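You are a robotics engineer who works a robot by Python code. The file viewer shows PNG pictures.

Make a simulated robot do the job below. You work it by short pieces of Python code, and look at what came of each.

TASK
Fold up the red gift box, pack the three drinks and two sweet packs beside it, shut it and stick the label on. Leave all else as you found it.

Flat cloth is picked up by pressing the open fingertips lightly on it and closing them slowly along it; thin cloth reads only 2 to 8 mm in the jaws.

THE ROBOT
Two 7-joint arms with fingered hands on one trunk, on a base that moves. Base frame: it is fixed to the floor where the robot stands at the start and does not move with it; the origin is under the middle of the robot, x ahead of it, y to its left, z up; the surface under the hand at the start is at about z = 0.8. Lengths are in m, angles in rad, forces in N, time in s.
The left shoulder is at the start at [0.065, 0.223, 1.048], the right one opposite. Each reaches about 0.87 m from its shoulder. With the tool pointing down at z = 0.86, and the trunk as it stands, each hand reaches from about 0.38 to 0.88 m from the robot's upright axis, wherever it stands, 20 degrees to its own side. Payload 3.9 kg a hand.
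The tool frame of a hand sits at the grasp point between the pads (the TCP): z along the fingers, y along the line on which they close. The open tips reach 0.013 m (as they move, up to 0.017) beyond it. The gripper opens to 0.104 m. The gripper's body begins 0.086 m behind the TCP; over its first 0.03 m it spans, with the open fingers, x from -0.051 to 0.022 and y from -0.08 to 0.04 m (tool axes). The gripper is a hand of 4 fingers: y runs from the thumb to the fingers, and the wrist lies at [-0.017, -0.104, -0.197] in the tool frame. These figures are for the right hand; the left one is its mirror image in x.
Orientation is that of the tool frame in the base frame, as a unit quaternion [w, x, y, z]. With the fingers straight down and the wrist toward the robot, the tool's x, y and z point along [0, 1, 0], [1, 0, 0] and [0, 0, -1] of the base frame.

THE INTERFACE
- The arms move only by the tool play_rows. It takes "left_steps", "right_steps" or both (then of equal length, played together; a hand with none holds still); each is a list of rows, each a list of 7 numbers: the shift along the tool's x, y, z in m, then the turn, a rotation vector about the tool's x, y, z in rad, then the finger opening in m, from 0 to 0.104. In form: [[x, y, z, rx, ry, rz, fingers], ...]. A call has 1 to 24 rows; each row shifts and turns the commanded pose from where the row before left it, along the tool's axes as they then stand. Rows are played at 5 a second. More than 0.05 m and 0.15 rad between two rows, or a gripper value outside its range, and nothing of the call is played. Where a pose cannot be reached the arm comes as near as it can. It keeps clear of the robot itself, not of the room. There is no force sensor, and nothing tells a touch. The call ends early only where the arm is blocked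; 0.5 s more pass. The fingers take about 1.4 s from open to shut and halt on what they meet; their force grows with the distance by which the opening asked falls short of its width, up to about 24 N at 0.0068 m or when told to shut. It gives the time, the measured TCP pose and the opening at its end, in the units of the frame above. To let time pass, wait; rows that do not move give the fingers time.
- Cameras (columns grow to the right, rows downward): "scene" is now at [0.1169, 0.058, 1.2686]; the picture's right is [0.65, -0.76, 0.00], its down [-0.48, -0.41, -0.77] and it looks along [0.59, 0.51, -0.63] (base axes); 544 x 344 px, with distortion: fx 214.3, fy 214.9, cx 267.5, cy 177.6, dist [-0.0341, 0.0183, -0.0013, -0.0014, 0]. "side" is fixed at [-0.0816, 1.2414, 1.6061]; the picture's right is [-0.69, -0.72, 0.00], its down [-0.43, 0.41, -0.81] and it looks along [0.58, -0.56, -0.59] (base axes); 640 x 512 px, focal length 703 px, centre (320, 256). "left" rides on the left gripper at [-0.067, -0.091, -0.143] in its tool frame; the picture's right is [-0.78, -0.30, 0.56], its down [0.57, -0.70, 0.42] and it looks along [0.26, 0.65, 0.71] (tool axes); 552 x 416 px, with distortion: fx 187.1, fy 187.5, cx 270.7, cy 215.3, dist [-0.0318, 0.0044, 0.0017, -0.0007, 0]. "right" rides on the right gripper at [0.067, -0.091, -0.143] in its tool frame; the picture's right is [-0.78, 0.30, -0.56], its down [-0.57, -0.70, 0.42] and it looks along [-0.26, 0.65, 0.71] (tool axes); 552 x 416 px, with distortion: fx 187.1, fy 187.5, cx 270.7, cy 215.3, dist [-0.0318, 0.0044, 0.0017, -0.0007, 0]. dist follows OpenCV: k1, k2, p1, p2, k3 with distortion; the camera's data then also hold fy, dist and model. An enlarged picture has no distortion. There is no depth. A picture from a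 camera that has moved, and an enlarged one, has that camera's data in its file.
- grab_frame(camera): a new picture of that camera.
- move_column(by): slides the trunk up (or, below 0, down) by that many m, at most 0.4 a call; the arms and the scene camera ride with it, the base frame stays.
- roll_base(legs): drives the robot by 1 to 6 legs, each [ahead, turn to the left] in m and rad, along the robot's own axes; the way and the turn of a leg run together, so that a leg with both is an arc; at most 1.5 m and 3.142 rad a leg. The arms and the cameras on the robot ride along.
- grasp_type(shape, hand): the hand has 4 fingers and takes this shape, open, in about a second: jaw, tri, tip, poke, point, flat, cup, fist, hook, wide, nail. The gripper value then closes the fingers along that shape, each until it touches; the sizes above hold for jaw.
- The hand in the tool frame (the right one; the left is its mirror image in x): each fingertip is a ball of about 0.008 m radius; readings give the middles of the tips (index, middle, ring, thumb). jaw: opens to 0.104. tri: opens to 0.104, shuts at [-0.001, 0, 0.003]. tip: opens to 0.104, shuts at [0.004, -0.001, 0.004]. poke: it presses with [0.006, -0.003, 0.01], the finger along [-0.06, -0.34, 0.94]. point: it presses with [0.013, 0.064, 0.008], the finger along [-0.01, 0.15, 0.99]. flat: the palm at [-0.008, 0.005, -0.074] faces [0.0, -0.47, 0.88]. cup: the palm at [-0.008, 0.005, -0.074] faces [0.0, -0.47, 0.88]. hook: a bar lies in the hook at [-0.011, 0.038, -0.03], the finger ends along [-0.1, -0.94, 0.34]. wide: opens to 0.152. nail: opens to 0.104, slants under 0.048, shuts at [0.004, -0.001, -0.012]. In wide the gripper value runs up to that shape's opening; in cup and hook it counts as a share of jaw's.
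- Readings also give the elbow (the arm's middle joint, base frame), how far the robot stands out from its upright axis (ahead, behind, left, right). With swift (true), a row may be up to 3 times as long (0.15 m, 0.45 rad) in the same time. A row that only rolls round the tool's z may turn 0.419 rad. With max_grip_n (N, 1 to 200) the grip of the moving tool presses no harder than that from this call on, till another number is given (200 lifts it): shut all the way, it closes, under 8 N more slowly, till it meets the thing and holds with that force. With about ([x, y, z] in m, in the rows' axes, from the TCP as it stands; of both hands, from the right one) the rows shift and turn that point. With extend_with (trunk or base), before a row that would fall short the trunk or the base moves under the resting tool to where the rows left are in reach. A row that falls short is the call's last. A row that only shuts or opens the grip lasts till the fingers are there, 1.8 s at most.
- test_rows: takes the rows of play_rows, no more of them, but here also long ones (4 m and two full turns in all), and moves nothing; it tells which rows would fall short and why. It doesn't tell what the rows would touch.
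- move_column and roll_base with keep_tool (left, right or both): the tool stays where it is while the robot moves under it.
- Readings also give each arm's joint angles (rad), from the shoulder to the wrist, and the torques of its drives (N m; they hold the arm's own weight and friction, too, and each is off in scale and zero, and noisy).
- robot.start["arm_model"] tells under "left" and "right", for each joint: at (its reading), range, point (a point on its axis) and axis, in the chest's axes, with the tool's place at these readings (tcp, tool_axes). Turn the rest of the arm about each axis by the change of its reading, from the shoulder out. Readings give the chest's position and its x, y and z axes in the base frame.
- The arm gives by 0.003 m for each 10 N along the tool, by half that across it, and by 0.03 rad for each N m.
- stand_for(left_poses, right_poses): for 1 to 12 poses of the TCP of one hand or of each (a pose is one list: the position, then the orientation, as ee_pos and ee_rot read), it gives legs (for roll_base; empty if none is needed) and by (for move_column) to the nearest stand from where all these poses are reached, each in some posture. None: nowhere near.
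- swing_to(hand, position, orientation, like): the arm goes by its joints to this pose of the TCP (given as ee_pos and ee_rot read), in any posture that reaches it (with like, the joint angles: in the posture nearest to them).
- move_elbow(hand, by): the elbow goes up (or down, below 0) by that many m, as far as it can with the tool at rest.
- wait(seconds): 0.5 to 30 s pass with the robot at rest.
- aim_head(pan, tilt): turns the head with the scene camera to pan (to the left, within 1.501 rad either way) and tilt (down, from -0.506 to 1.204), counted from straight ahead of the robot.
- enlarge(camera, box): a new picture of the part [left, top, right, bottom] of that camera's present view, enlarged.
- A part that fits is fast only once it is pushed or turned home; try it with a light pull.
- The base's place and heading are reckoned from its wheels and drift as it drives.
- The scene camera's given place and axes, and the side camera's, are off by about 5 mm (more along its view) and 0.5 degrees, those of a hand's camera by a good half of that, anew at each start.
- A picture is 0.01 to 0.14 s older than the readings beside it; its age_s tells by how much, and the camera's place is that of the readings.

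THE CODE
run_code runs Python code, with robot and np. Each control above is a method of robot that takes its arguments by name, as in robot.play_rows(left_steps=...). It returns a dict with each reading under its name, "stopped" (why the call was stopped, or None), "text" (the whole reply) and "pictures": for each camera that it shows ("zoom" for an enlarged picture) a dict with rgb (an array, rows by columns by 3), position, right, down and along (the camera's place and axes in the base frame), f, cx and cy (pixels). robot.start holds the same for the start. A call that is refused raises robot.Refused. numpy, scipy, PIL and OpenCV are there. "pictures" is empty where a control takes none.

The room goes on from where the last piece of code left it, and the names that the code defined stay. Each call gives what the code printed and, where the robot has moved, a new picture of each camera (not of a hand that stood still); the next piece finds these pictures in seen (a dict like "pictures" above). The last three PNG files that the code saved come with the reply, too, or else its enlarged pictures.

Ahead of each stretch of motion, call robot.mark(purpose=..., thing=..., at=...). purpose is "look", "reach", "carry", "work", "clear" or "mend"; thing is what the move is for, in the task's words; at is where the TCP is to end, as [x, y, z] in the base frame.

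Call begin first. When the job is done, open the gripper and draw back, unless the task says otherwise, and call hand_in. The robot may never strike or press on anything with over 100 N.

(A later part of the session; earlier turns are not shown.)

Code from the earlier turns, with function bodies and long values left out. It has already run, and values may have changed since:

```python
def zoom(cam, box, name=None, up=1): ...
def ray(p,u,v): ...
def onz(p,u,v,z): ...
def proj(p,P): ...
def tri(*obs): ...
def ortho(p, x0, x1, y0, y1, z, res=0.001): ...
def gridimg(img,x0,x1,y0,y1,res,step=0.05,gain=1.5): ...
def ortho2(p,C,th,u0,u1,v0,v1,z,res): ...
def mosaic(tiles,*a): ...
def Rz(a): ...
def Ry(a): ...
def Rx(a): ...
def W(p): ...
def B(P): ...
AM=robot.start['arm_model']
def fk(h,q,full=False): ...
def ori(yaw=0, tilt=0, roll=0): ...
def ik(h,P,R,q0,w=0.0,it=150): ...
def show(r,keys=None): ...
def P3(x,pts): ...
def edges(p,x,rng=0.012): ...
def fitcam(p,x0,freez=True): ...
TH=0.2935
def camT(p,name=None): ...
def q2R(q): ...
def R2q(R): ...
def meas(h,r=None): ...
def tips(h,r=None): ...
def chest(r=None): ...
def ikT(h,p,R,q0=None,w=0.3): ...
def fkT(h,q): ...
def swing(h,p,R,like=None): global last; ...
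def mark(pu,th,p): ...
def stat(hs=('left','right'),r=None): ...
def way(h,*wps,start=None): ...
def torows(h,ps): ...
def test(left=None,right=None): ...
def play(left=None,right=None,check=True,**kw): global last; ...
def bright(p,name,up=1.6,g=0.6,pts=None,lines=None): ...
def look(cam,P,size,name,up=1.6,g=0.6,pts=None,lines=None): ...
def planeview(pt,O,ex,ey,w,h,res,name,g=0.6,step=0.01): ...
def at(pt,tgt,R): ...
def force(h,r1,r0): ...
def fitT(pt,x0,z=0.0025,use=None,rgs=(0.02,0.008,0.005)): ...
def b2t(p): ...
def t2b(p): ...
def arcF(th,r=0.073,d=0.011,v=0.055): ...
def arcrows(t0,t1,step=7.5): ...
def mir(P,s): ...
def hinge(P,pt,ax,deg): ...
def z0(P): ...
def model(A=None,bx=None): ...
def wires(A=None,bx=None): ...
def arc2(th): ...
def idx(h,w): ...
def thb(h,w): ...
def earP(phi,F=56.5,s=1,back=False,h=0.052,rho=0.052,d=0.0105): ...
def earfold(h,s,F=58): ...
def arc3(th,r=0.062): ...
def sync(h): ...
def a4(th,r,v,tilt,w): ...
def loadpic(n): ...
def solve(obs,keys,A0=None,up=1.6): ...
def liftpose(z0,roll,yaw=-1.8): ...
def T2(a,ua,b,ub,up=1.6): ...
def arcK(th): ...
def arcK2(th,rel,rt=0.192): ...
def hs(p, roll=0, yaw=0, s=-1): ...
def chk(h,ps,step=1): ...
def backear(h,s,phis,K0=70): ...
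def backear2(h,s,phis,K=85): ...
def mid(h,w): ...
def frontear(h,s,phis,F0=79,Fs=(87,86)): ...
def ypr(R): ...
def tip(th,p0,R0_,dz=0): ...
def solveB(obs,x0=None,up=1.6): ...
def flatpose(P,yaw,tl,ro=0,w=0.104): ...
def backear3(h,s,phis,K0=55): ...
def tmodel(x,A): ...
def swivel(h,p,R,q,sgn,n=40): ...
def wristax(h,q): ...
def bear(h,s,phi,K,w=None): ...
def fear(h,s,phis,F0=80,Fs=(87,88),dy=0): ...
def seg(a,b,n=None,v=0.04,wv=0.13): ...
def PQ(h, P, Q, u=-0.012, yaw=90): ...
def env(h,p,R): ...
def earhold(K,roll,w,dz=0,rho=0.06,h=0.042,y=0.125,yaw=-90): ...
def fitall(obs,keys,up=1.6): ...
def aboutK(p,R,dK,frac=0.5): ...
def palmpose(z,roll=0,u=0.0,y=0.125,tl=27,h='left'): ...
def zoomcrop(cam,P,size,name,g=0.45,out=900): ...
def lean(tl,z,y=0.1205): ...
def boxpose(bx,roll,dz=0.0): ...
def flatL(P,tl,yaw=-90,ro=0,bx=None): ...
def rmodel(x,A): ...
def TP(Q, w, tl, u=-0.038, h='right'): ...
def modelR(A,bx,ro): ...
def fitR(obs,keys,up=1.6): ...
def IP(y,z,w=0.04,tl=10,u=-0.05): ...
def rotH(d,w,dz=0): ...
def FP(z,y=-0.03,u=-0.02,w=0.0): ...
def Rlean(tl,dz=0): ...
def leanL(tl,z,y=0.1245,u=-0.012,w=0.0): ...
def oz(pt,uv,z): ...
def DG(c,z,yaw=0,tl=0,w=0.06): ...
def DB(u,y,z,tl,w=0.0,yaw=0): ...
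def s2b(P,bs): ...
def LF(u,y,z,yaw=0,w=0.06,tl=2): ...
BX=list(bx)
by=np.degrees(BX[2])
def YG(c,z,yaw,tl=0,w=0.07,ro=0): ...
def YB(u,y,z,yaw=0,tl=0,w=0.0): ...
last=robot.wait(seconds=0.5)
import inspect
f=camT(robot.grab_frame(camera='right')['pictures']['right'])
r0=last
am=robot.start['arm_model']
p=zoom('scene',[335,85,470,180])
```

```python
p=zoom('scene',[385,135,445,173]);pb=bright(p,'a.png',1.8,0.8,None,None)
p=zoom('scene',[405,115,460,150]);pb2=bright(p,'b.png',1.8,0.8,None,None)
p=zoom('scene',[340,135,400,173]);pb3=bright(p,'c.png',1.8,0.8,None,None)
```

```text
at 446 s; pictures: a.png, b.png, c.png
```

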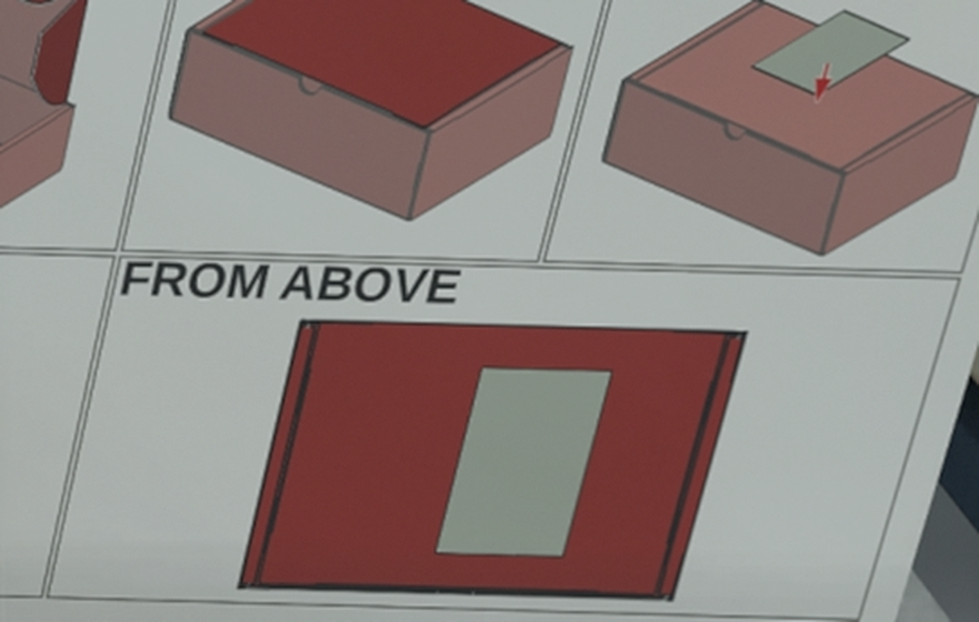

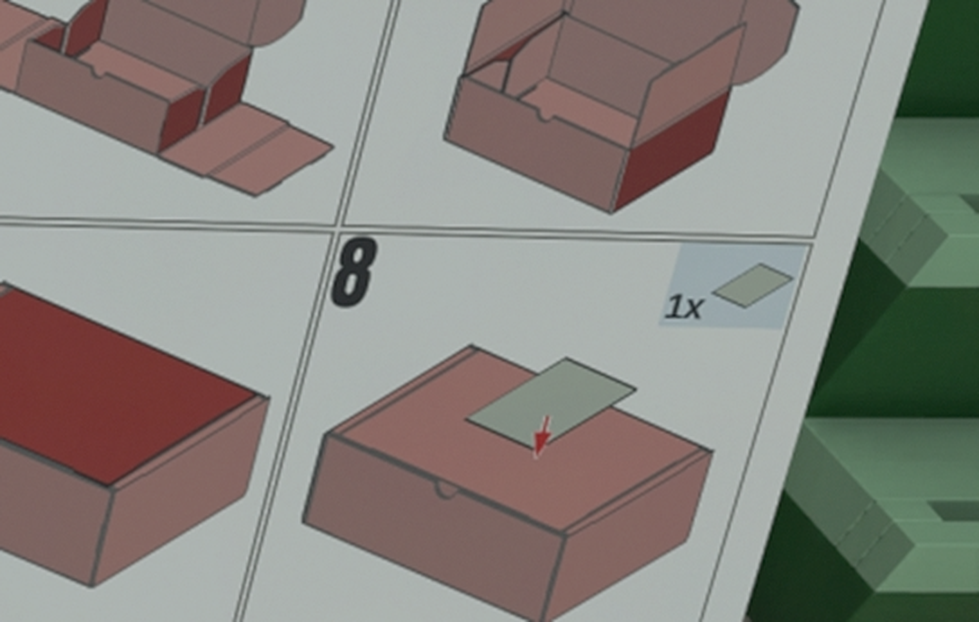

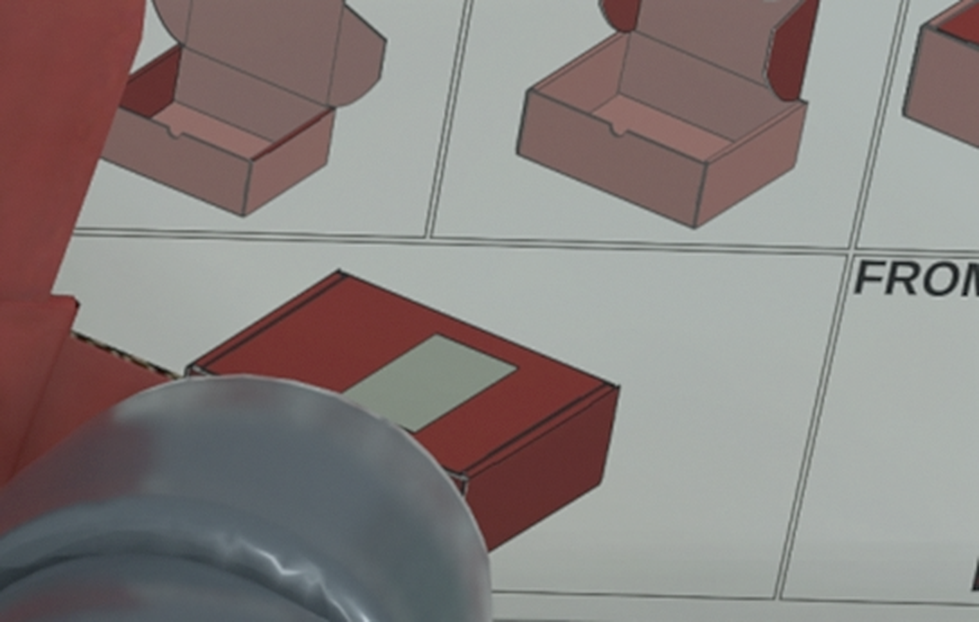

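```python
import cv2
Hh=cv2.getPerspectiveTransform(np.float32([[302,320],[747,332],[672,600],[238,588]]),np.float32([[.083,.1288],[.083,-.1288],[-.083,-.1288],[-.083,.1288]]))
print(np.round(cv2.perspectiveTransform(np.float32([[[482,367],[612,371],[563,556],[436,552],[455,592]]]),Hh)[0],4))
print(chest())
def chk2(h,ps,dz=0,du=0,q=None,step=1,pr=True):
    c,A=chest();c=c+[du,0,dz];q=np.array(last[h+'_joint angles']) if q is None else q;out=[]
    for i,(p,R,w) in enumerate(ps):
        q,e=ik(h,A.T@(np.array(p)-c),A.T@R,q,0.03,80);pts=c+fk(h,q,True)[2]@A.T
        rg=np.array(AM[h]['range']);mg=np.minimum(q-rg[:,0],rg[:,1]-q);out.append((e,mg.min()))
        if pr and(i%step==0 or i==len(ps)-1):print(np.round(p,3),np.round(q,2),'e',round(e,4),'mg',round(mg.min(),2),int(mg.argmin()),'elb',np.round(pts[3],2),'wr',np.round(pts[5],2))
    return q,np.array(out)
HZ=0.083
def lidpt(s,d,y,D):  # box frame: s along lid from hinge, d along inward normal
    a=np.radians(D);return np.array([0.0815-s*np.sin(a)-d*np.cos(a),y,HZ+s*np.cos(a)-d*np.sin(a)])
def tuckpt(rho,T,y,D=0,off=0):
    t=np.radians(T);return lidpt(0.16+rho*np.cos(t)+off*np.sin(t),rho*np.sin(t)-off*np.cos(t),y,D)
for h,y,yaw in(('right',0,0),('left',0,0)):
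  for dz in(0,0.1,0.2):
    ps=[(b2t(tuckpt(0.06,T,y)),ori(by+yaw,tl,0),0) for T,tl in((0,35),(35,42),(70,50))]
    print(h,dz);chk2(h,way(h,*ps),dz,step=100);chk2(h,ps,dz,q=chk2(h,way(h,ps[0]),dz,pr=False)[0])
```

```text
[[ 0.0576  0.0183]
 [ 0.0573 -0.0573]
 [-0.0573 -0.0577]
 [-0.057   0.0175]
 [-0.0817  0.0002]]
(array([-0.5403, -0.0216,  0.4268]), array([[ 1.    ,  0.001 , -0.0006],
       [-0.001 ,  1.    ,  0.0001],
       [ 0.0006,  0.    ,  1.    ]]))
right 0
[-0.074 -0.114  0.077] [ 0.39  0.97 -0.71  2.14  1.24 -0.98 -0.45] e 0.0 mg 0.37 3 elb [-0.35 -0.46  0.28] wr [-0.09 -0.23  0.27]
[-0.036 -0.106  0.264] [-0.04  0.34 -0.79  2.26 -1.04 -1.09  1.07] e 0.0 mg 0.26 3 elb [-0.46 -0.32  0.15] wr [-0.25 -0.1   0.31]
[ 0.02  -0.112  0.303] [ 0.32  0.22 -0.62  2.22 -0.54 -1.44  0.75] e 0.0 mg 0.3 3 elb [-0.35 -0.28  0.16] wr [-0.18 -0.11  0.4 ]
[-0.015 -0.109  0.292] [ 0.14  0.25 -0.72  2.29 -0.76 -1.29  0.83] e 0.0 mg 0.23 3 elb [-0.4  -0.3   0.15] wr [-0.22 -0.1   0.37]
[-0.036 -0.106  0.264] [-0.04  0.34 -0.79  2.26 -1.04 -1.09  1.07] e 0.0 mg 0.26 3 elb [-0.46 -0.32  0.15] wr [-0.25 -0.1   0.31]
right 0.1
[-0.074 -0.114  0.077] [ 0.33  0.85 -0.83  1.92  1.16 -0.85 -0.61] e 0.0 mg 0.59 3 elb [-0.36 -0.44  0.34] wr [-0.09 -0.23  0.27]
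[-0.036 -0.106  0.264] [-0.16  0.38 -0.77  2.03 -1.28 -0.91  1.43] e 0.0 mg 0.48 3 elb [-0.5  -0.33  0.25] wr [-0.25 -0.1   0.31]
[ 0.02  -0.112  0.303] [ 0.08  0.22 -0.66  2.09 -0.71 -1.14  0.89] e 0.0 mg 0.43 3 elb [-0.42 -0.29  0.24] wr [-0.18 -0.11  0.4 ]
[-0.015 -0.109  0.292] [-0.07  0.29 -0.73  2.12 -0.96 -1.02  1.08] e 0.0 mg 0.4 3 elb [-0.47 -0.31  0.24] wr [-0.22 -0.1   0.37]
[-0.036 -0.106  0.264] [-0.17  0.37 -0.77  2.03 -1.29 -0.9   1.43] e 0.0 mg 0.48 3 elb [-0.5  -0.33  0.25] wr [-0.25 -0.1   0.31]
right 0.2
[-0.074 -0.114  0.077] [ 0.33  0.7  -0.92  1.62  1.19 -0.71 -0.82] e 0.0 mg 0.89 3 elb [-0.36 -0.41  0.41] wr [-0.09 -0.23  0.27]
[-0.036 -0.106  0.264] [-0.18  0.37 -0.76  1.74 -1.54 -0.85  1.81] e 0.0 mg 0.77 3 elb [-0.5  -0.33  0.35] wr [-0.25 -0.1   0.31]
[ 0.02  -0.112  0.303] [-0.08  0.18 -0.63  1.86 -0.92 -0.86  1.1 ] e 0.0 mg 0.58 1 elb [-0.47 -0.28  0.34] wr [-0.18 -0.11  0.4 ]
[-0.015 -0.109  0.292] [-0.18  0.26 -0.69  1.86 -1.22 -0.79  1.4 ] e 0.0 mg 0.66 3 elb [-0.5  -0.3   0.34] wr [-0.22 -0.1   0.37]
[-0.036 -0.106  0.264] [-0.18  0.37 -0.76  1.74 -1.54 -0.85  1.81] e 0.0 mg 0.77 1 elb [-0.51 -0.33  0.35] wr [-0.25 -0.1   0.31]
left 0
[-0.061  0.156  0.111] [ 0.24  0.95 -0.3   2.    1.64 -1.27 -0.95] e 0.0 mg 0.51 3 elb [-0.38  0.43  0.26] wr [-0.06  0.29  0.29]
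[-0.036 -0.106  0.264] [ 0.35  0.2  -1.08  1.98 -0.96 -1.25  1.18] e 0.0 mg 0.53 3 elb [-0.35  0.23  0.16] wr [-0.25 -0.07  0.31]
[ 0.02  -0.112  0.303] [ 0.62  0.09 -0.9   1.92 -0.48 -1.46  0.95] e 0.0 mg 0.49 1 elb [-0.28  0.18  0.2 ] wr [-0.18 -0.07  0.4 ]
[-0.015 -0.109  0.292] [ 0.5   0.15 -1.    2.   -0.69 -1.4   1.03] e 0.0 mg 0.51 3 elb [-0.31  0.2   0.18] wr [-0.22 -0.07  0.37]
[-0.036 -0.106  0.264] [ 0.37  0.22 -1.1   1.99 -0.95 -1.27  1.2 ] e 0.0 mg 0.53 3 elb [-0.35  0.23  0.16] wr [-0.25 -0.07  0.31]
left 0.1
[-0.061  0.156  0.111] [ 0.2   0.82 -0.41  1.81  1.54 -1.19 -1.14] e 0.0 mg 0.7 3 elb [-0.39  0.4   0.33] wr [-0.06  0.29  0.29]
[-0.036 -0.106  0.264] [ 0.19  0.22 -1.09  1.78 -1.19 -1.06  1.44] e 0.0 mg 0.62 1 elb [-0.4   0.24  0.25] wr [-0.25 -0.07  0.31]
[ 0.02  -0.112  0.303] [ 0.38  0.08 -0.93  1.8  -0.69 -1.21  1.04] e 0.0 mg 0.48 1 elb [-0.34  0.19  0.26] wr [-0.18 -0.07  0.4 ]
[-0.015 -0.109  0.292] [ 0.28  0.16 -1.03  1.85 -0.9  -1.15  1.19] e 0.0 mg 0.56 1 elb [-0.37  0.22  0.25] wr [-0.22 -0.07  0.37]
[-0.036 -0.106  0.264] [ 0.21  0.23 -1.1   1.78 -1.18 -1.08  1.45] e 0.0 mg 0.63 1 elb [-0.39  0.24  0.25] wr [-0.25 -0.07  0.31]
left 0.2
[-0.061  0.156  0.111] [ 0.22  0.67 -0.49  1.52  1.5  -1.12 -1.37] e 0.0 mg 0.89 5 elb [-0.38  0.37  0.4 ] wr [-0.06  0.29  0.29]
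[-0.036 -0.106  0.264] [ 0.13  0.2  -1.07  1.5  -1.43 -0.97  1.77] e 0.0 mg 0.6 1 elb [-0.42  0.23  0.34] wr [-0.25 -0.07  0.31]
[ 0.02  -0.112  0.303] [ 0.21  0.05 -0.92  1.58 -0.91 -0.96  1.22] e 0.0 mg 0.45 1 elb [-0.39  0.19  0.35] wr [-0.18 -0.07  0.4 ]
[-0.015 -0.109  0.292] [ 0.15  0.14 -1.01  1.6  -1.15 -0.95  1.45] e 0.0 mg 0.54 1 elb [-0.41  0.22  0.34] wr [-0.22 -0.07  0.37]
[-0.036 -0.106  0.264] [ 0.14  0.21 -1.08  1.5  -1.42 -0.98  1.77] e 0.0 mg 0.61 1 elb [-0.41  0.23  0.34] wr [-0.25 -0.07  0.31]
at 446 s; pictures: none, as the robot has not moved
```

```python
print(B([0,0,0.8]),np.degrees(TH),{k:v for k,v in last.items() if 'base' in k or 'stands' in k or 'column' in k or 'head' in k})
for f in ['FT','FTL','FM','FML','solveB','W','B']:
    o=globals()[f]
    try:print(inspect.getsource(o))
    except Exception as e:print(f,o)
def flappt(d,s_,f,sd,D=0,off=0):
    a=np.radians(f);return lidpt(s_,d*np.sin(a)-off*np.cos(a),sd*(0.117+d*np.cos(a)+off*np.sin(a)),D)
def FP(sd,f,D,yaw,w=0,d=0.055,s_=0.113,p=18,ro=0): return (b2t(flappt(d,s_,f,sd,D)),hs(p,ro,yaw,sd),w)
for du,dz in((0,0.15),(-0.1,0),(-0.15,0),(-0.2,0),(-0.15,-0.08)):
  for h,sd in(('right',-1),('left',1)):
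    ps=[FP(sd,0,0,-20),FP(sd,45,0,-35),FP(sd,93,0,-52),FP(sd,93,42,-52)]
    print(h,du,dz);chk2(h,ps,dz,du,q=chk2(h,way(h,ps[0]),dz,du,pr=False)[0])
```

```text
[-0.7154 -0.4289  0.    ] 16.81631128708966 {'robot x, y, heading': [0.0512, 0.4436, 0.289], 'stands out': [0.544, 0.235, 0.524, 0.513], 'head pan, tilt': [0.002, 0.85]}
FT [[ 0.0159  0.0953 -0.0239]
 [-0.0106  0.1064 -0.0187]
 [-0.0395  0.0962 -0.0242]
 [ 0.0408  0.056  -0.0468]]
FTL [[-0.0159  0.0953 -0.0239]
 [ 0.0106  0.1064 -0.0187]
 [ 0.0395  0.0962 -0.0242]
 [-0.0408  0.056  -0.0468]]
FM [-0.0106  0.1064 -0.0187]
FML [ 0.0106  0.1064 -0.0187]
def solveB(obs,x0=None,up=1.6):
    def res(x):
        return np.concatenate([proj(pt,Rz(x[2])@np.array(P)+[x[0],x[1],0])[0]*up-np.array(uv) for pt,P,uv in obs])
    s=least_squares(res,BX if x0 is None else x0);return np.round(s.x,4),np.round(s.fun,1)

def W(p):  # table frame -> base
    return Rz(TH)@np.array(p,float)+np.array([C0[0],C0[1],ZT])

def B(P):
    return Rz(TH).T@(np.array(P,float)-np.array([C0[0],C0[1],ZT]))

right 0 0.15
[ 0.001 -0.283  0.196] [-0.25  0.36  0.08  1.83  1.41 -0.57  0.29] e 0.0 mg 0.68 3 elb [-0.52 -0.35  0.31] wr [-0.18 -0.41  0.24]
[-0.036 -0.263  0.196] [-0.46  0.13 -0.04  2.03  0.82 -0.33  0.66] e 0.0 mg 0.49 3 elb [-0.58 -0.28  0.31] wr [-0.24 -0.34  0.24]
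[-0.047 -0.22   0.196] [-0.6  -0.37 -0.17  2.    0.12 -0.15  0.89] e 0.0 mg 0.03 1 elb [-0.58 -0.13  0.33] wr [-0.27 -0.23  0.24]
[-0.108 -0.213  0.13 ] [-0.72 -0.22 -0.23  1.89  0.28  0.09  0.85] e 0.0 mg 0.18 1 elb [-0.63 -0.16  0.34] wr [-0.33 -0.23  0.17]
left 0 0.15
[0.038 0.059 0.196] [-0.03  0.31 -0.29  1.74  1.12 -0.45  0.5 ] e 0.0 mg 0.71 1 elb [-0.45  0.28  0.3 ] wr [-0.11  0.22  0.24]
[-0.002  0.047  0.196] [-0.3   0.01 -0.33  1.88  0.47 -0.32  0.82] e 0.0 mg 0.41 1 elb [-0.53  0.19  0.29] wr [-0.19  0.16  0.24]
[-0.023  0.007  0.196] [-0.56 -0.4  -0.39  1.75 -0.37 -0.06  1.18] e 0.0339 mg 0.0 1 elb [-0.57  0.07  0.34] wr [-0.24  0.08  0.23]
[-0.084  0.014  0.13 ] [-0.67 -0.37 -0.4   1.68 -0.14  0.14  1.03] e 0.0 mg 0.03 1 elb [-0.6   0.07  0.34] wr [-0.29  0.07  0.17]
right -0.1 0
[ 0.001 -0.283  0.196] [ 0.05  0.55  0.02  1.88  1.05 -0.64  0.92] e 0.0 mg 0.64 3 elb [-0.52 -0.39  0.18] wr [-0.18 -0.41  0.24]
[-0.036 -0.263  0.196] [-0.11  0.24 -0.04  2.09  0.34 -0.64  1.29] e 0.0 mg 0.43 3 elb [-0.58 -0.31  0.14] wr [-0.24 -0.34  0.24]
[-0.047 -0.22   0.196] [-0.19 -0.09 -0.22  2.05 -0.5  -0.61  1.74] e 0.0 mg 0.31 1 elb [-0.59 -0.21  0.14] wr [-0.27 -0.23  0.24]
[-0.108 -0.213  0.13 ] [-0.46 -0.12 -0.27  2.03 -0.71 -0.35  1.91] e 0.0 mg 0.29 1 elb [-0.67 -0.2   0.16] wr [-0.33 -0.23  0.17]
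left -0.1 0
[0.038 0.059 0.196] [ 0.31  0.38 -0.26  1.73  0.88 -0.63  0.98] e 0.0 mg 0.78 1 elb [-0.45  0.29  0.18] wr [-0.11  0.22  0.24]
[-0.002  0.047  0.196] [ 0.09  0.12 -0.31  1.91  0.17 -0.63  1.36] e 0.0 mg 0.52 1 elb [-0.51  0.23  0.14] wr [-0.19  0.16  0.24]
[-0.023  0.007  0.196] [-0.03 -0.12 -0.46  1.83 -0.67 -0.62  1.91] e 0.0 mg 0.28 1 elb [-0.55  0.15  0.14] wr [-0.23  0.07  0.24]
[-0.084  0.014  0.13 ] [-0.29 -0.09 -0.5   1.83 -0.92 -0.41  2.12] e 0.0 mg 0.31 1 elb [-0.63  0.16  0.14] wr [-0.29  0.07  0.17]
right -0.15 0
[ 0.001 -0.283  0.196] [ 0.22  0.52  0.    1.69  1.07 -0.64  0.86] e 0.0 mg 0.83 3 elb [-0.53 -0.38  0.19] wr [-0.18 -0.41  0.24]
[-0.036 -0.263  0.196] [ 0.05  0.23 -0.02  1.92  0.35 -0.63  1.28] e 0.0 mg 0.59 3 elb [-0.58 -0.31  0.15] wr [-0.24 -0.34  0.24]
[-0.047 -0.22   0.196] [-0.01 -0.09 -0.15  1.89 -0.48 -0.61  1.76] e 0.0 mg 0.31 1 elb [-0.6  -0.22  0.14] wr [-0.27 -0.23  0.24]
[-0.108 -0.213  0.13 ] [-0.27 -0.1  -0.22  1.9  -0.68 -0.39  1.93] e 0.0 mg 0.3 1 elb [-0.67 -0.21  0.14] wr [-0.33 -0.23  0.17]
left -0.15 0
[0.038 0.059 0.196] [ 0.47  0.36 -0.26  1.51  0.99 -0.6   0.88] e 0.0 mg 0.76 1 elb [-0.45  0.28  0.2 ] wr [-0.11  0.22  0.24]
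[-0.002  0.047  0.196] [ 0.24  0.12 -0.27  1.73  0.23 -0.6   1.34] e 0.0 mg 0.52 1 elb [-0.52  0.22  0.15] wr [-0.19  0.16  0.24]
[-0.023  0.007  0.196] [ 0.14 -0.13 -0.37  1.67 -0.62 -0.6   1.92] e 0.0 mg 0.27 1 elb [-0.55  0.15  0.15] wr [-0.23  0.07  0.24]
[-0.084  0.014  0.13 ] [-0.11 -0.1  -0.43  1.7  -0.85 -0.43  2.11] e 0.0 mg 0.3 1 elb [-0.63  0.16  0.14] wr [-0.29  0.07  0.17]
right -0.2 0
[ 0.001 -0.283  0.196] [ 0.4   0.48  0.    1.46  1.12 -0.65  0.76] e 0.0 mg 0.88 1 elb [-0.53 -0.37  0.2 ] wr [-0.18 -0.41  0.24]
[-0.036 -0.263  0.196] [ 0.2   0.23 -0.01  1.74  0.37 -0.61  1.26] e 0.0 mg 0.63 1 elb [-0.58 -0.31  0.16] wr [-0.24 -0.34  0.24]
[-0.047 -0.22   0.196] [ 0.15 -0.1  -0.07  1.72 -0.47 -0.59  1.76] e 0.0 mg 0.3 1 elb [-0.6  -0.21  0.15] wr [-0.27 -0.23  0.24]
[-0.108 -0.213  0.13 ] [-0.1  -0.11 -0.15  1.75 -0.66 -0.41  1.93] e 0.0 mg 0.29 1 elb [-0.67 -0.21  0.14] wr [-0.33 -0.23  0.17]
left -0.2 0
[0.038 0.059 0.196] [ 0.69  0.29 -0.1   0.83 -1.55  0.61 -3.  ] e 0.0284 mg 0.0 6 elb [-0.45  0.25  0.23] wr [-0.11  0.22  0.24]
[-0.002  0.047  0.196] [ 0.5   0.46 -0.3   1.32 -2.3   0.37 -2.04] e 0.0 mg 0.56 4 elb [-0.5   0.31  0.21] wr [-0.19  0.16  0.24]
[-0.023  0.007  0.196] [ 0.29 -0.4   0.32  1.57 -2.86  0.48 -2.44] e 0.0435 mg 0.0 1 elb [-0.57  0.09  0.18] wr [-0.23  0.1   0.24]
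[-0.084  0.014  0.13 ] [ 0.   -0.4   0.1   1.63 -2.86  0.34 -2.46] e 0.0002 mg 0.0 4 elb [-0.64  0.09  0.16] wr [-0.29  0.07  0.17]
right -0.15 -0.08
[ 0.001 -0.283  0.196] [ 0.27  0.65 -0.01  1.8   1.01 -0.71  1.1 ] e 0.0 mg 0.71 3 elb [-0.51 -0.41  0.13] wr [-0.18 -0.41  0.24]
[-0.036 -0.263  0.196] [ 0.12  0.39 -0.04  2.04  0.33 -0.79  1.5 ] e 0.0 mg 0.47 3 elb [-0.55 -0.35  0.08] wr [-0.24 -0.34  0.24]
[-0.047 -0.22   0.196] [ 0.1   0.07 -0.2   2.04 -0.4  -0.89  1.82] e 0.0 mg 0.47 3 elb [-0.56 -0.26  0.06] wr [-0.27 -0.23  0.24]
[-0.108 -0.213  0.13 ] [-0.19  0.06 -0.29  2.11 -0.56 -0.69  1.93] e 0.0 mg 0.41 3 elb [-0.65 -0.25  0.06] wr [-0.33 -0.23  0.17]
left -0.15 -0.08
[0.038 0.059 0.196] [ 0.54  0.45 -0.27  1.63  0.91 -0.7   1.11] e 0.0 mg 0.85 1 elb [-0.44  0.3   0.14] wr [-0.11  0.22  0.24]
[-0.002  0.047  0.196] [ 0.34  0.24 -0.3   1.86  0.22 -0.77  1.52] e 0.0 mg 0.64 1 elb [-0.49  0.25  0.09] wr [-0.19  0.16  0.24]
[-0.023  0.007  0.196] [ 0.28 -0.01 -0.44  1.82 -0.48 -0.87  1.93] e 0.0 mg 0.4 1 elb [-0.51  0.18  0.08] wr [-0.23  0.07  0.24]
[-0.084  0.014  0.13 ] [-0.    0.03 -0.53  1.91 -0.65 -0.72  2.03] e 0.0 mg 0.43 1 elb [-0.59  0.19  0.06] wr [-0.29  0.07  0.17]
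at 446 s; pictures: none, as the robot has not moved
```

```python
def lidR(D): return Rz(BX[2])@Ry(-np.radians(D))@Rz(-BX[2])
def VP(sd,f,D,w=0.04,yaw=25,p=20,d=0.042,s_=0.112,off=0.0093,k=1.0):
    h='right' if sd<0 else 'left';R=lidR(D*k)@hs(p,0,yaw,sd)
    return (at(thb(h,w),b2t(flappt(d,s_,f,sd,D,off)),R),R,w)
def TP(T,tl,w=0,y=0,rho=0.06,yaw=0): return (b2t(tuckpt(rho,T,y)),ori(by+yaw,tl,0),w)
def pose7(p): return [float(x) for x in W(p[0])]+R2q(Rz(TH)@p[1])
SETS={'tuck':lambda sd:[TP(0,35),TP(40,50),TP(88,58)],
      'flap':lambda sd:[FP(sd,0,0,-25),FP(sd,45,0,-30),FP(sd,80,0,-35)],
      'V':lambda sd:[VP(sd,40,0),VP(sd,100,0),VP(sd,100,25),VP(sd,100,52)],
      'close':lambda sd:[(b2t([-0.06,0,0.18]),ori(by,25),0.06),(b2t([-0.05,0,0.13]),ori(by,20),0.05),(b2t([-0.06,0,0.095]),ori(by,10),0.0)]}
LAB=[(np.array([-0.15,-0.647,0.077]),ori(0,55),0.0),(b2t([-0.046,-0.02,0.11]),ori(by,45),0.0)]
for n,F in SETS.items():
    for h,sd in(('right',-1),('left',1)):
        r=robot.stand_for(**{h+'_poses':[pose7(p) for p in F(sd)]});print(n,h,r['text'][:200])
print(robot.stand_for(right_poses=[pose7(p) for p in LAB])['text'][:300])
for n,F in SETS.items():
    for h,sd in(('right',-1),('left',1)):
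        print(n,end=' ');test(**{h:way(h,*F(sd))})
```

```text
tuck right legs: []
by: 0.0
tuck left legs: []
by: 0.0
flap right legs: []
by: 0.0
flap left legs: []
by: 0.0
V right legs: []
by: 0.0
V left legs: [[0.075, 0.0]]
by: 0.0
close right legs: []
by: 0.0
close left legs: []
by: 0.0
legs: []
by: -0.1
tuck right every row is in reach
right fingertips at the last pose, as now bent (base frame): [[0.583, 0.522, 1.092], [0.587, 0.5, 1.089], [0.589, 0.477, 1.091], [0.523, 0.499, 0.995]]
tuck left every row is in reach
left fingertips at the last pose, as now bent (base frame): [[0.573, 0.498, 1.069], [0.57, 0.518, 1.069], [0.562, 0.538, 1.072], [0.539, 0.501, 1.018]]
flap right every row is in reach
right fingertips at the last pose, as now bent (base frame): [[0.637, 0.364, 1.006], [0.632, 0.359, 0.984], [0.628, 0.35, 0.963], [0.53, 0.406, 0.995]]
flap left every row is in reach
left fingertips at the last pose, as now bent (base frame): [[0.56, 0.646, 1.004], [0.557, 0.651, 0.985], [0.549, 0.658, 0.966], [0.516, 0.605, 0.996]]
V right every row is in reach
right fingertips at the last pose, as now bent (base frame): [[0.551, 0.424, 0.984], [0.57, 0.421, 0.971], [0.591, 0.415, 0.962], [0.508, 0.361, 0.897]]
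V left every row is in reach
left fingertips at the last pose, as now bent (base frame): [[0.507, 0.587, 0.964], [0.523, 0.596, 0.955], [0.538, 0.609, 0.948], [0.476, 0.611, 0.918]]
close right every row is in reach
right fingertips at the last pose, as now bent (base frame): [[0.526, 0.512, 0.902], [0.529, 0.489, 0.9], [0.533, 0.466, 0.903], [0.417, 0.479, 0.883]]
close left every row is in reach
left fingertips at the last pose, as now bent (base frame): [[0.503, 0.485, 0.897], [0.5, 0.505, 0.897], [0.496, 0.526, 0.901], [0.443, 0.483, 0.888]]
at 446 s; pictures: scene, side
```

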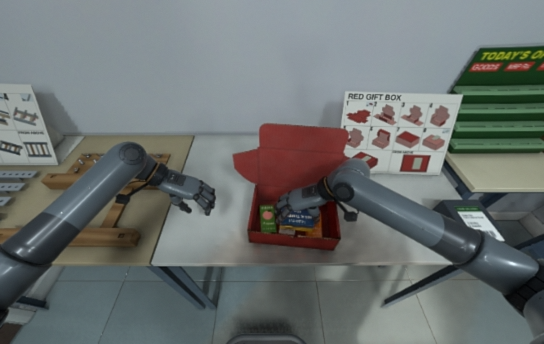

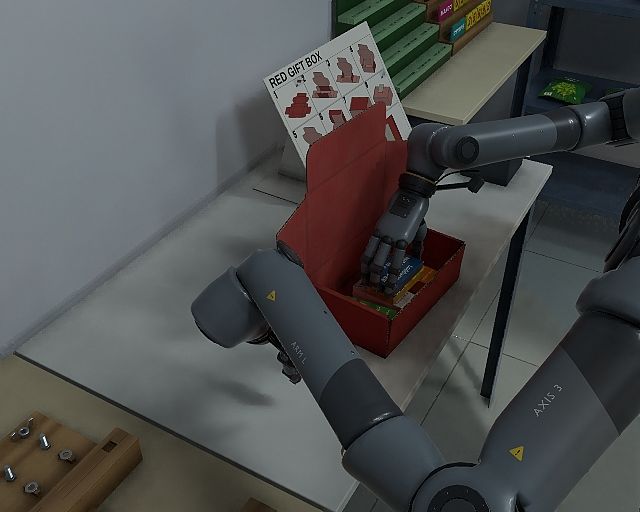

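```python
for h,sd in(('right',-1),('left',1)):
    for p in(18,30):
        ps=[FP(sd,0,0,-20,p=p),FP(sd,45,0,-32,p=p),FP(sd,96,0,-47,p=p),FP(sd,96,42,-47,p=p)]
        print('carry',p,end=' ');test(**{h:way(h,*ps)});chk2(h,ps,q=chk2(h,way(h,ps[0]),pr=False)[0])
    ps=SETS['V'](sd);print('V');chk2(h,ps,q=chk2(h,way(h,ps[0]),pr=False)[0])
    ps=[VP(sd,40,0,p=35,yaw=20),VP(sd,100,0,p=35,yaw=20),VP(sd,100,25,p=35,yaw=20,k=.7),VP(sd,100,52,p=35,yaw=20,k=.7)];print('V2');chk2(h,ps,q=chk2(h,way(h,ps[0]),pr=False)[0])
P=meas('left')[0]
zoomcrop('right',P+[0,0.02,0.04],0.28,'a.png');zoomcrop('scene',P+[0,0.02,0.04],0.28,'b.png');zoomcrop('left',P+[0,0.0,0.02],0.2,'c.png')
import os;os.remove('tmp.png')
```

```text
carry 18 right every row is in reach
right fingertips at the last pose, as now bent (base frame): [[0.568, 0.357, 0.94], [0.563, 0.353, 0.918], [0.557, 0.345, 0.897], [0.472, 0.42, 0.929]]
[ 0.001 -0.283  0.196] [-0.28  0.56  0.1   2.2   1.06 -0.62  0.93] e 0.0 mg 0.32 3 elb [-0.53 -0.4   0.19] wr [-0.18 -0.41  0.24]
[-0.036 -0.263  0.196] [-0.45  0.3  -0.03  2.37  0.49 -0.59  1.19] e 0.0 mg 0.14 3 elb [-0.58 -0.32  0.17] wr [-0.24 -0.35  0.24]
[-0.047 -0.217  0.196] [-0.56 -0.05 -0.33  2.36 -0.33 -0.53  1.54] e 0.0 mg 0.16 3 elb [-0.6  -0.21  0.17] wr [-0.26 -0.25  0.24]
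[-0.108 -0.211  0.13 ] [-0.83 -0.05 -0.38  2.27 -0.46 -0.2   1.64] e 0.0 mg 0.24 3 elb [-0.66 -0.2   0.21] wr [-0.32 -0.24  0.18]
carry 30 right every row is in reach
right fingertips at the last pose, as now bent (base frame): [[0.569, 0.358, 0.939], [0.561, 0.351, 0.918], [0.553, 0.339, 0.9], [0.472, 0.42, 0.93]]
[ 0.001 -0.283  0.196] [-0.25  0.69  0.04  2.24  0.82 -0.71  1.14] e 0.0 mg 0.27 3 elb [-0.51 -0.43  0.21] wr [-0.17 -0.4   0.28]
[-0.036 -0.263  0.196] [-0.39  0.44 -0.07  2.41  0.29 -0.78  1.38] e 0.0 mg 0.1 3 elb [-0.56 -0.36  0.18] wr [-0.23 -0.34  0.28]
[-0.047 -0.217  0.196] [-0.43  0.14 -0.37  2.41 -0.41 -0.87  1.65] e 0.0 mg 0.11 3 elb [-0.57 -0.27  0.15] wr [-0.25 -0.24  0.28]
[-0.108 -0.211  0.13 ] [-0.75  0.15 -0.43  2.34 -0.64 -0.53  1.82] e 0.0 mg 0.17 3 elb [-0.66 -0.26  0.2 ] wr [-0.31 -0.23  0.21]
V
[ 0.011 -0.257  0.196] [ 0.24  0.71  0.1   1.59  1.89 -1.33  0.18] e 0.0 mg 0.67 5 elb [-0.38 -0.43  0.22] wr [-0.03 -0.47  0.25]
[-0.008 -0.219  0.196] [ 0.16  0.67  0.07  1.75  1.84 -1.26  0.25] e 0.0 mg 0.75 5 elb [-0.4  -0.42  0.21] wr [-0.05 -0.43  0.25]
[-0.054 -0.214  0.179] [-0.07  0.54  0.18  1.94  1.83 -1.2  -0.2 ] e 0.0 mg 0.57 3 elb [-0.46 -0.4   0.18] wr [-0.11 -0.43  0.22]
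[-0.09 -0.21  0.14] [-0.22  0.36  0.25  1.97  1.91 -1.25 -0.82] e 0.0 mg 0.54 3 elb [-0.51 -0.35  0.16] wr [-0.16 -0.42  0.16]
V2
[ 0.012 -0.26   0.196] [ 0.16  0.88  0.01  1.81  1.75 -1.13  0.28] e 0.0 mg 0.71 3 elb [-0.4  -0.47  0.25] wr [-0.05 -0.45  0.3 ]
[-0.007 -0.221  0.196] [ 0.11  0.86 -0.02  1.95  1.67 -1.06  0.37] e 0.0 mg 0.56 3 elb [-0.41 -0.46  0.24] wr [-0.07 -0.41  0.3 ]
[-0.052 -0.216  0.176] [-0.17  0.77  0.07  2.15  1.62 -0.9   0.06] e 0.0 mg 0.36 3 elb [-0.49 -0.45  0.22] wr [-0.14 -0.4   0.26]
[-0.085 -0.213  0.136] [-0.36  0.55  0.12  2.18  1.71 -0.85 -0.51] e 0.0 mg 0.33 3 elb [-0.55 -0.4   0.19] wr [-0.2  -0.4   0.19]
carry 18 left every row is in reach
left fingertips at the last pose, as now bent (base frame): [[0.498, 0.624, 0.939], [0.493, 0.628, 0.92], [0.485, 0.633, 0.901], [0.463, 0.575, 0.931]]
[0.038 0.059 0.196] [ 0.    0.38 -0.27  2.09  0.73 -0.67  1.06] e 0.0 mg 0.42 3 elb [-0.44  0.3   0.16] wr [-0.11  0.22  0.24]
[-0.002  0.047  0.196] [-0.21  0.18 -0.39  2.23  0.19 -0.65  1.29] e 0.0 mg 0.29 3 elb [-0.51  0.24  0.14] wr [-0.18  0.17  0.24]
[-0.023  0.004  0.196] [-0.38 -0.1  -0.62  2.14 -0.61 -0.57  1.7 ] e 0.0 mg 0.3 1 elb [-0.55  0.15  0.15] wr [-0.23  0.08  0.24]
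[-0.084  0.011  0.13 ] [-0.67 -0.08 -0.62  2.08 -0.83 -0.25  1.87] e 0.0 mg 0.32 1 elb [-0.63  0.15  0.18] wr [-0.29  0.09  0.18]
carry 30 left every row is in reach
left fingertips at the last pose, as now bent (base frame): [[0.499, 0.623, 0.938], [0.491, 0.629, 0.92], [0.479, 0.637, 0.904], [0.462, 0.575, 0.931]]
[0.038 0.059 0.196] [ 0.08  0.45 -0.32  2.13  0.55 -0.84  1.18] e 0.0 mg 0.39 3 elb [-0.42  0.32  0.17] wr [-0.11  0.21  0.28]
[-0.002  0.047  0.196] [-0.11  0.28 -0.44  2.26  0.06 -0.88  1.41] e 0.0 mg 0.25 3 elb [-0.48  0.27  0.14] wr [-0.17  0.16  0.28]
[-0.023  0.004  0.196] [-0.2   0.06 -0.68  2.19 -0.58 -0.94  1.74] e 0.0 mg 0.33 3 elb [-0.51  0.2   0.14] wr [-0.22  0.07  0.28]
[-0.084  0.011  0.13 ] [-0.47  0.16 -0.73  2.17 -0.8  -0.69  1.94] e 0.0 mg 0.34 3 elb [-0.59  0.22  0.16] wr [-0.28  0.08  0.21]
V
[0.043 0.031 0.196] [ 0.52  0.52 -0.24  1.49  1.78 -1.23  0.22] e 0.0 mg 0.78 5 elb [-0.29  0.32  0.23] wr [0.05 0.25 0.25]
[ 0.016 -0.003  0.196] [ 0.45  0.5  -0.28  1.63  1.72 -1.16  0.3 ] e 0.0 mg 0.85 5 elb [-0.31  0.32  0.21] wr [0.02 0.21 0.25]
[-0.03   0.002  0.179] [ 0.21  0.47 -0.21  1.86  1.7  -1.06 -0.13] e 0.0 mg 0.65 3 elb [-0.38  0.32  0.18] wr [-0.04  0.22  0.22]
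[-0.067  0.006  0.14 ] [ 0.01  0.35 -0.14  1.9   1.8  -1.08 -0.78] e 0.0 mg 0.61 3 elb [-0.44  0.3   0.15] wr [-0.09  0.23  0.16]
V2
[0.044 0.033 0.196] [ 0.52  0.68 -0.38  1.71  1.59 -1.06  0.37] e 0.0 mg 0.8 3 elb [-0.3   0.36  0.25] wr [0.03 0.23 0.3 ]
[ 0.017 -0.001  0.196] [ 0.48  0.68 -0.43  1.84  1.5  -1.    0.49] e 0.0 mg 0.67 3 elb [-0.31  0.36  0.24] wr [-0.   0.2  0.3]
[-0.028  0.004  0.176] [ 0.22  0.71 -0.4   2.07  1.4  -0.78  0.24] e 0.0 mg 0.45 3 elb [-0.38  0.38  0.21] wr [-0.07  0.21  0.26]
[-0.061  0.008  0.136] [-0.01  0.67 -0.38  2.12  1.53 -0.6  -0.32] e 0.0 mg 0.39 3 elb [-0.45  0.37  0.19] wr [-0.13  0.21  0.19]
at 446 s; pictures: scene, side, a.png, b.png, c.png
```

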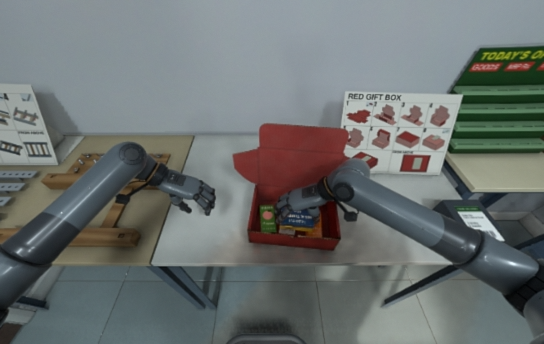

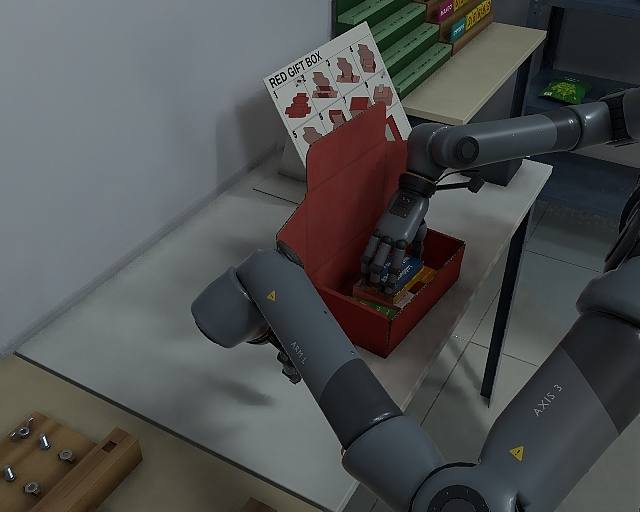

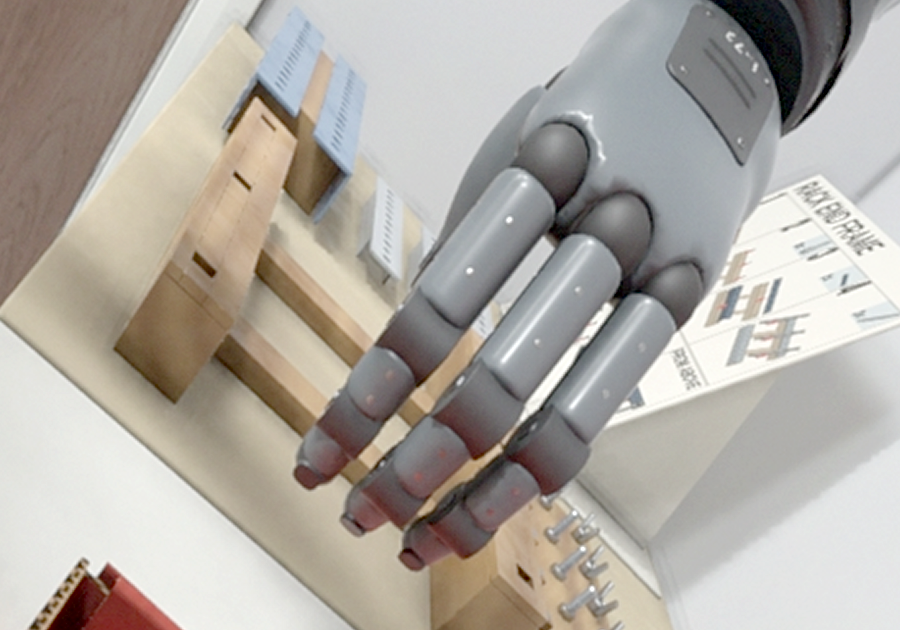

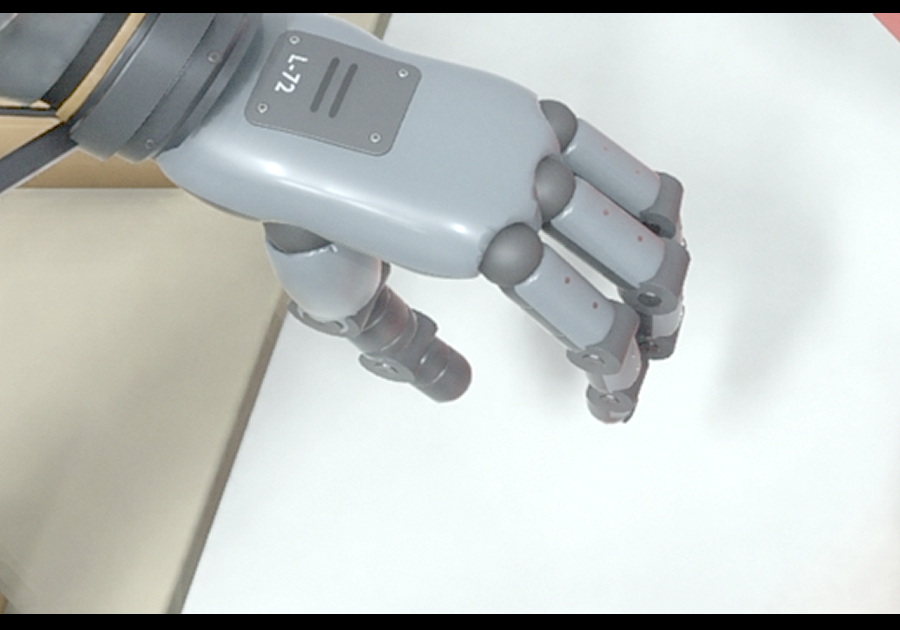

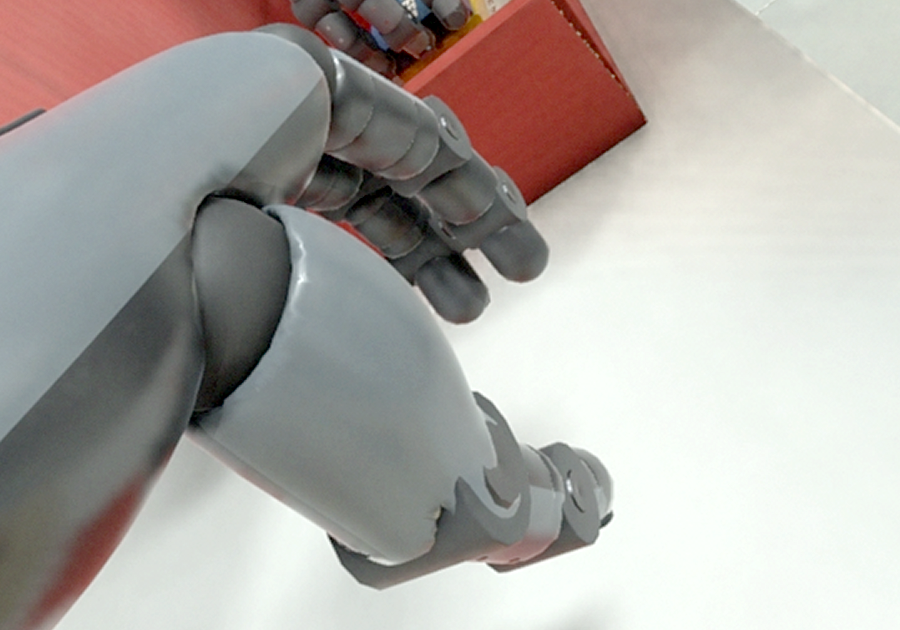

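```python
def OB(u,y,z,yaw,tl,w,ro=0): return (b2t([u,y,z]),ori(by+yaw,tl,ro),w)
pR=way('right',DB(-0.019,-0.013,0.125,1,0.114),OB(0.005,0.01,0.24,50,10,0.05),OB(0.025,0.03,0.33,15,22,0.04),OB(0.055,0.03,0.35,0,32,0.04),TP(0,35,0.04,y=0.03))
test(right=pR);chk2('right',pR,step=2)
pL=way('left',OB(-0.01,0.2,0.22,-55,15,0.04),OB(0.02,0.07,0.33,-15,28,0.04),OB(0.05,0.02,0.35,0,35,0.04),TP(0,35,0.04,y=0.02))
test(left=pL);_=chk2('left',pL,step=2)
```

```text
right every row is in reach
right fingertips at the last pose, as now bent (base frame): [[0.652, 0.566, 1.133], [0.655, 0.543, 1.131], [0.658, 0.52, 1.133], [0.56, 0.536, 1.069]]
[-0.082 -0.115  0.092] [ 0.47  0.98 -0.71  2.13  1.37 -1.09 -0.54] e 0.0 mg 0.38 3 elb [-0.34 -0.46  0.29] wr [-0.08 -0.22  0.29]
[-0.077 -0.111  0.144] [ 0.49  1.05 -0.65  2.23  1.37 -1.07 -0.34] e 0.0 mg 0.28 3 elb [-0.33 -0.47  0.31] wr [-0.09 -0.22  0.34]
[-0.068 -0.104  0.182] [ 0.47  1.08 -0.6   2.33  1.19 -1.03 -0.02] e 0.0 mg 0.18 3 elb [-0.34 -0.48  0.31] wr [-0.11 -0.22  0.37]
[-0.06  -0.098  0.221] [ 0.46  1.06 -0.57  2.41  0.98 -1.08  0.32] e 0.0 mg 0.11 3 elb [-0.34 -0.48  0.31] wr [-0.13 -0.21  0.4 ]
[-0.051 -0.091  0.258] [ 0.5   1.   -0.59  2.47  0.73 -1.2   0.64] e 0.0 mg 0.05 3 elb [-0.33 -0.47  0.3 ] wr [-0.16 -0.19  0.43]
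[-0.042 -0.084  0.294] [ 0.59  0.92 -0.66  2.5   0.47 -1.39  0.92] e 0.0 mg 0.02 3 elb [-0.3  -0.45  0.29] wr [-0.18 -0.16  0.45]
[-0.033 -0.077  0.33 ] [ 0.75  0.83 -0.78  2.47  0.29 -1.64  1.15] e 0.0 mg 0.04 3 elb [-0.26 -0.42  0.3 ] wr [-0.2  -0.12  0.47]
[-0.013 -0.079  0.343] [ 0.82  0.75 -0.88  2.4   0.07 -1.75  1.25] e 0.0 mg 0.12 3 elb [-0.25 -0.4   0.3 ] wr [-0.2  -0.09  0.47]
[ 0.01  -0.081  0.326] [ 0.74  0.65 -0.91  2.28 -0.17 -1.72  1.24] e 0.0 mg 0.23 3 elb [-0.25 -0.38  0.27] wr [-0.19 -0.08  0.43]
[ 0.023 -0.083  0.303] [ 0.65  0.62 -0.9   2.22 -0.28 -1.62  1.22] e 0.0 mg 0.29 3 elb [-0.27 -0.37  0.25] wr [-0.18 -0.08  0.4 ]
left every row is in reach
left fingertips at the last pose, as now bent (base frame): [[0.635, 0.53, 1.118], [0.632, 0.55, 1.118], [0.626, 0.57, 1.121], [0.585, 0.53, 1.084]]
[-0.064  0.162  0.12 ] [ 0.24  0.97 -0.28  2.01  1.68 -1.29 -0.94] e 0.0 mg 0.51 3 elb [-0.38  0.43  0.27] wr [-0.06  0.3   0.3 ]
[-0.057  0.129  0.17 ] [ 0.23  1.02 -0.26  2.18  1.57 -1.12 -0.6 ] e 0.0 mg 0.34 3 elb [-0.39  0.44  0.28] wr [-0.08  0.27  0.34]
[-0.05   0.096  0.22 ] [ 0.26  1.04 -0.28  2.32  1.34 -1.02 -0.18] e 0.0 mg 0.19 3 elb [-0.38  0.44  0.29] wr [-0.11  0.24  0.38]
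[-0.044  0.052  0.257] [ 0.33  0.95 -0.42  2.44  0.88 -1.02  0.28] e 0.0 mg 0.07 3 elb [-0.36  0.42  0.27] wr [-0.14  0.18  0.41]
[-0.039  0.008  0.293] [ 0.46  0.77 -0.6   2.47  0.43 -1.22  0.65] e 0.0 mg 0.05 3 elb [-0.32  0.38  0.25] wr [-0.18  0.12  0.43]
[-0.034 -0.036  0.33 ] [ 0.65  0.55 -0.79  2.39  0.09 -1.5   0.89] e 0.0 mg 0.12 3 elb [-0.27  0.31  0.24] wr [-0.2   0.05  0.45]
[-0.018 -0.072  0.343] [ 0.74  0.35 -0.9   2.22 -0.19 -1.62  0.99] e 0.0 mg 0.29 3 elb [-0.25  0.25  0.24] wr [-0.2  -0.02  0.45]
[ 0.006 -0.091  0.326] [ 0.71  0.23 -0.92  2.05 -0.36 -1.57  1.01] e 0.0 mg 0.43 5 elb [-0.26  0.22  0.22] wr [-0.19 -0.05  0.43]
[ 0.022 -0.093  0.303] [ 0.67  0.23 -0.92  1.99 -0.39 -1.49  1.03] e 0.0 mg 0.52 5 elb [-0.26  0.22  0.21] wr [-0.17 -0.05  0.4 ]
at 446 s; pictures: scene, side
```

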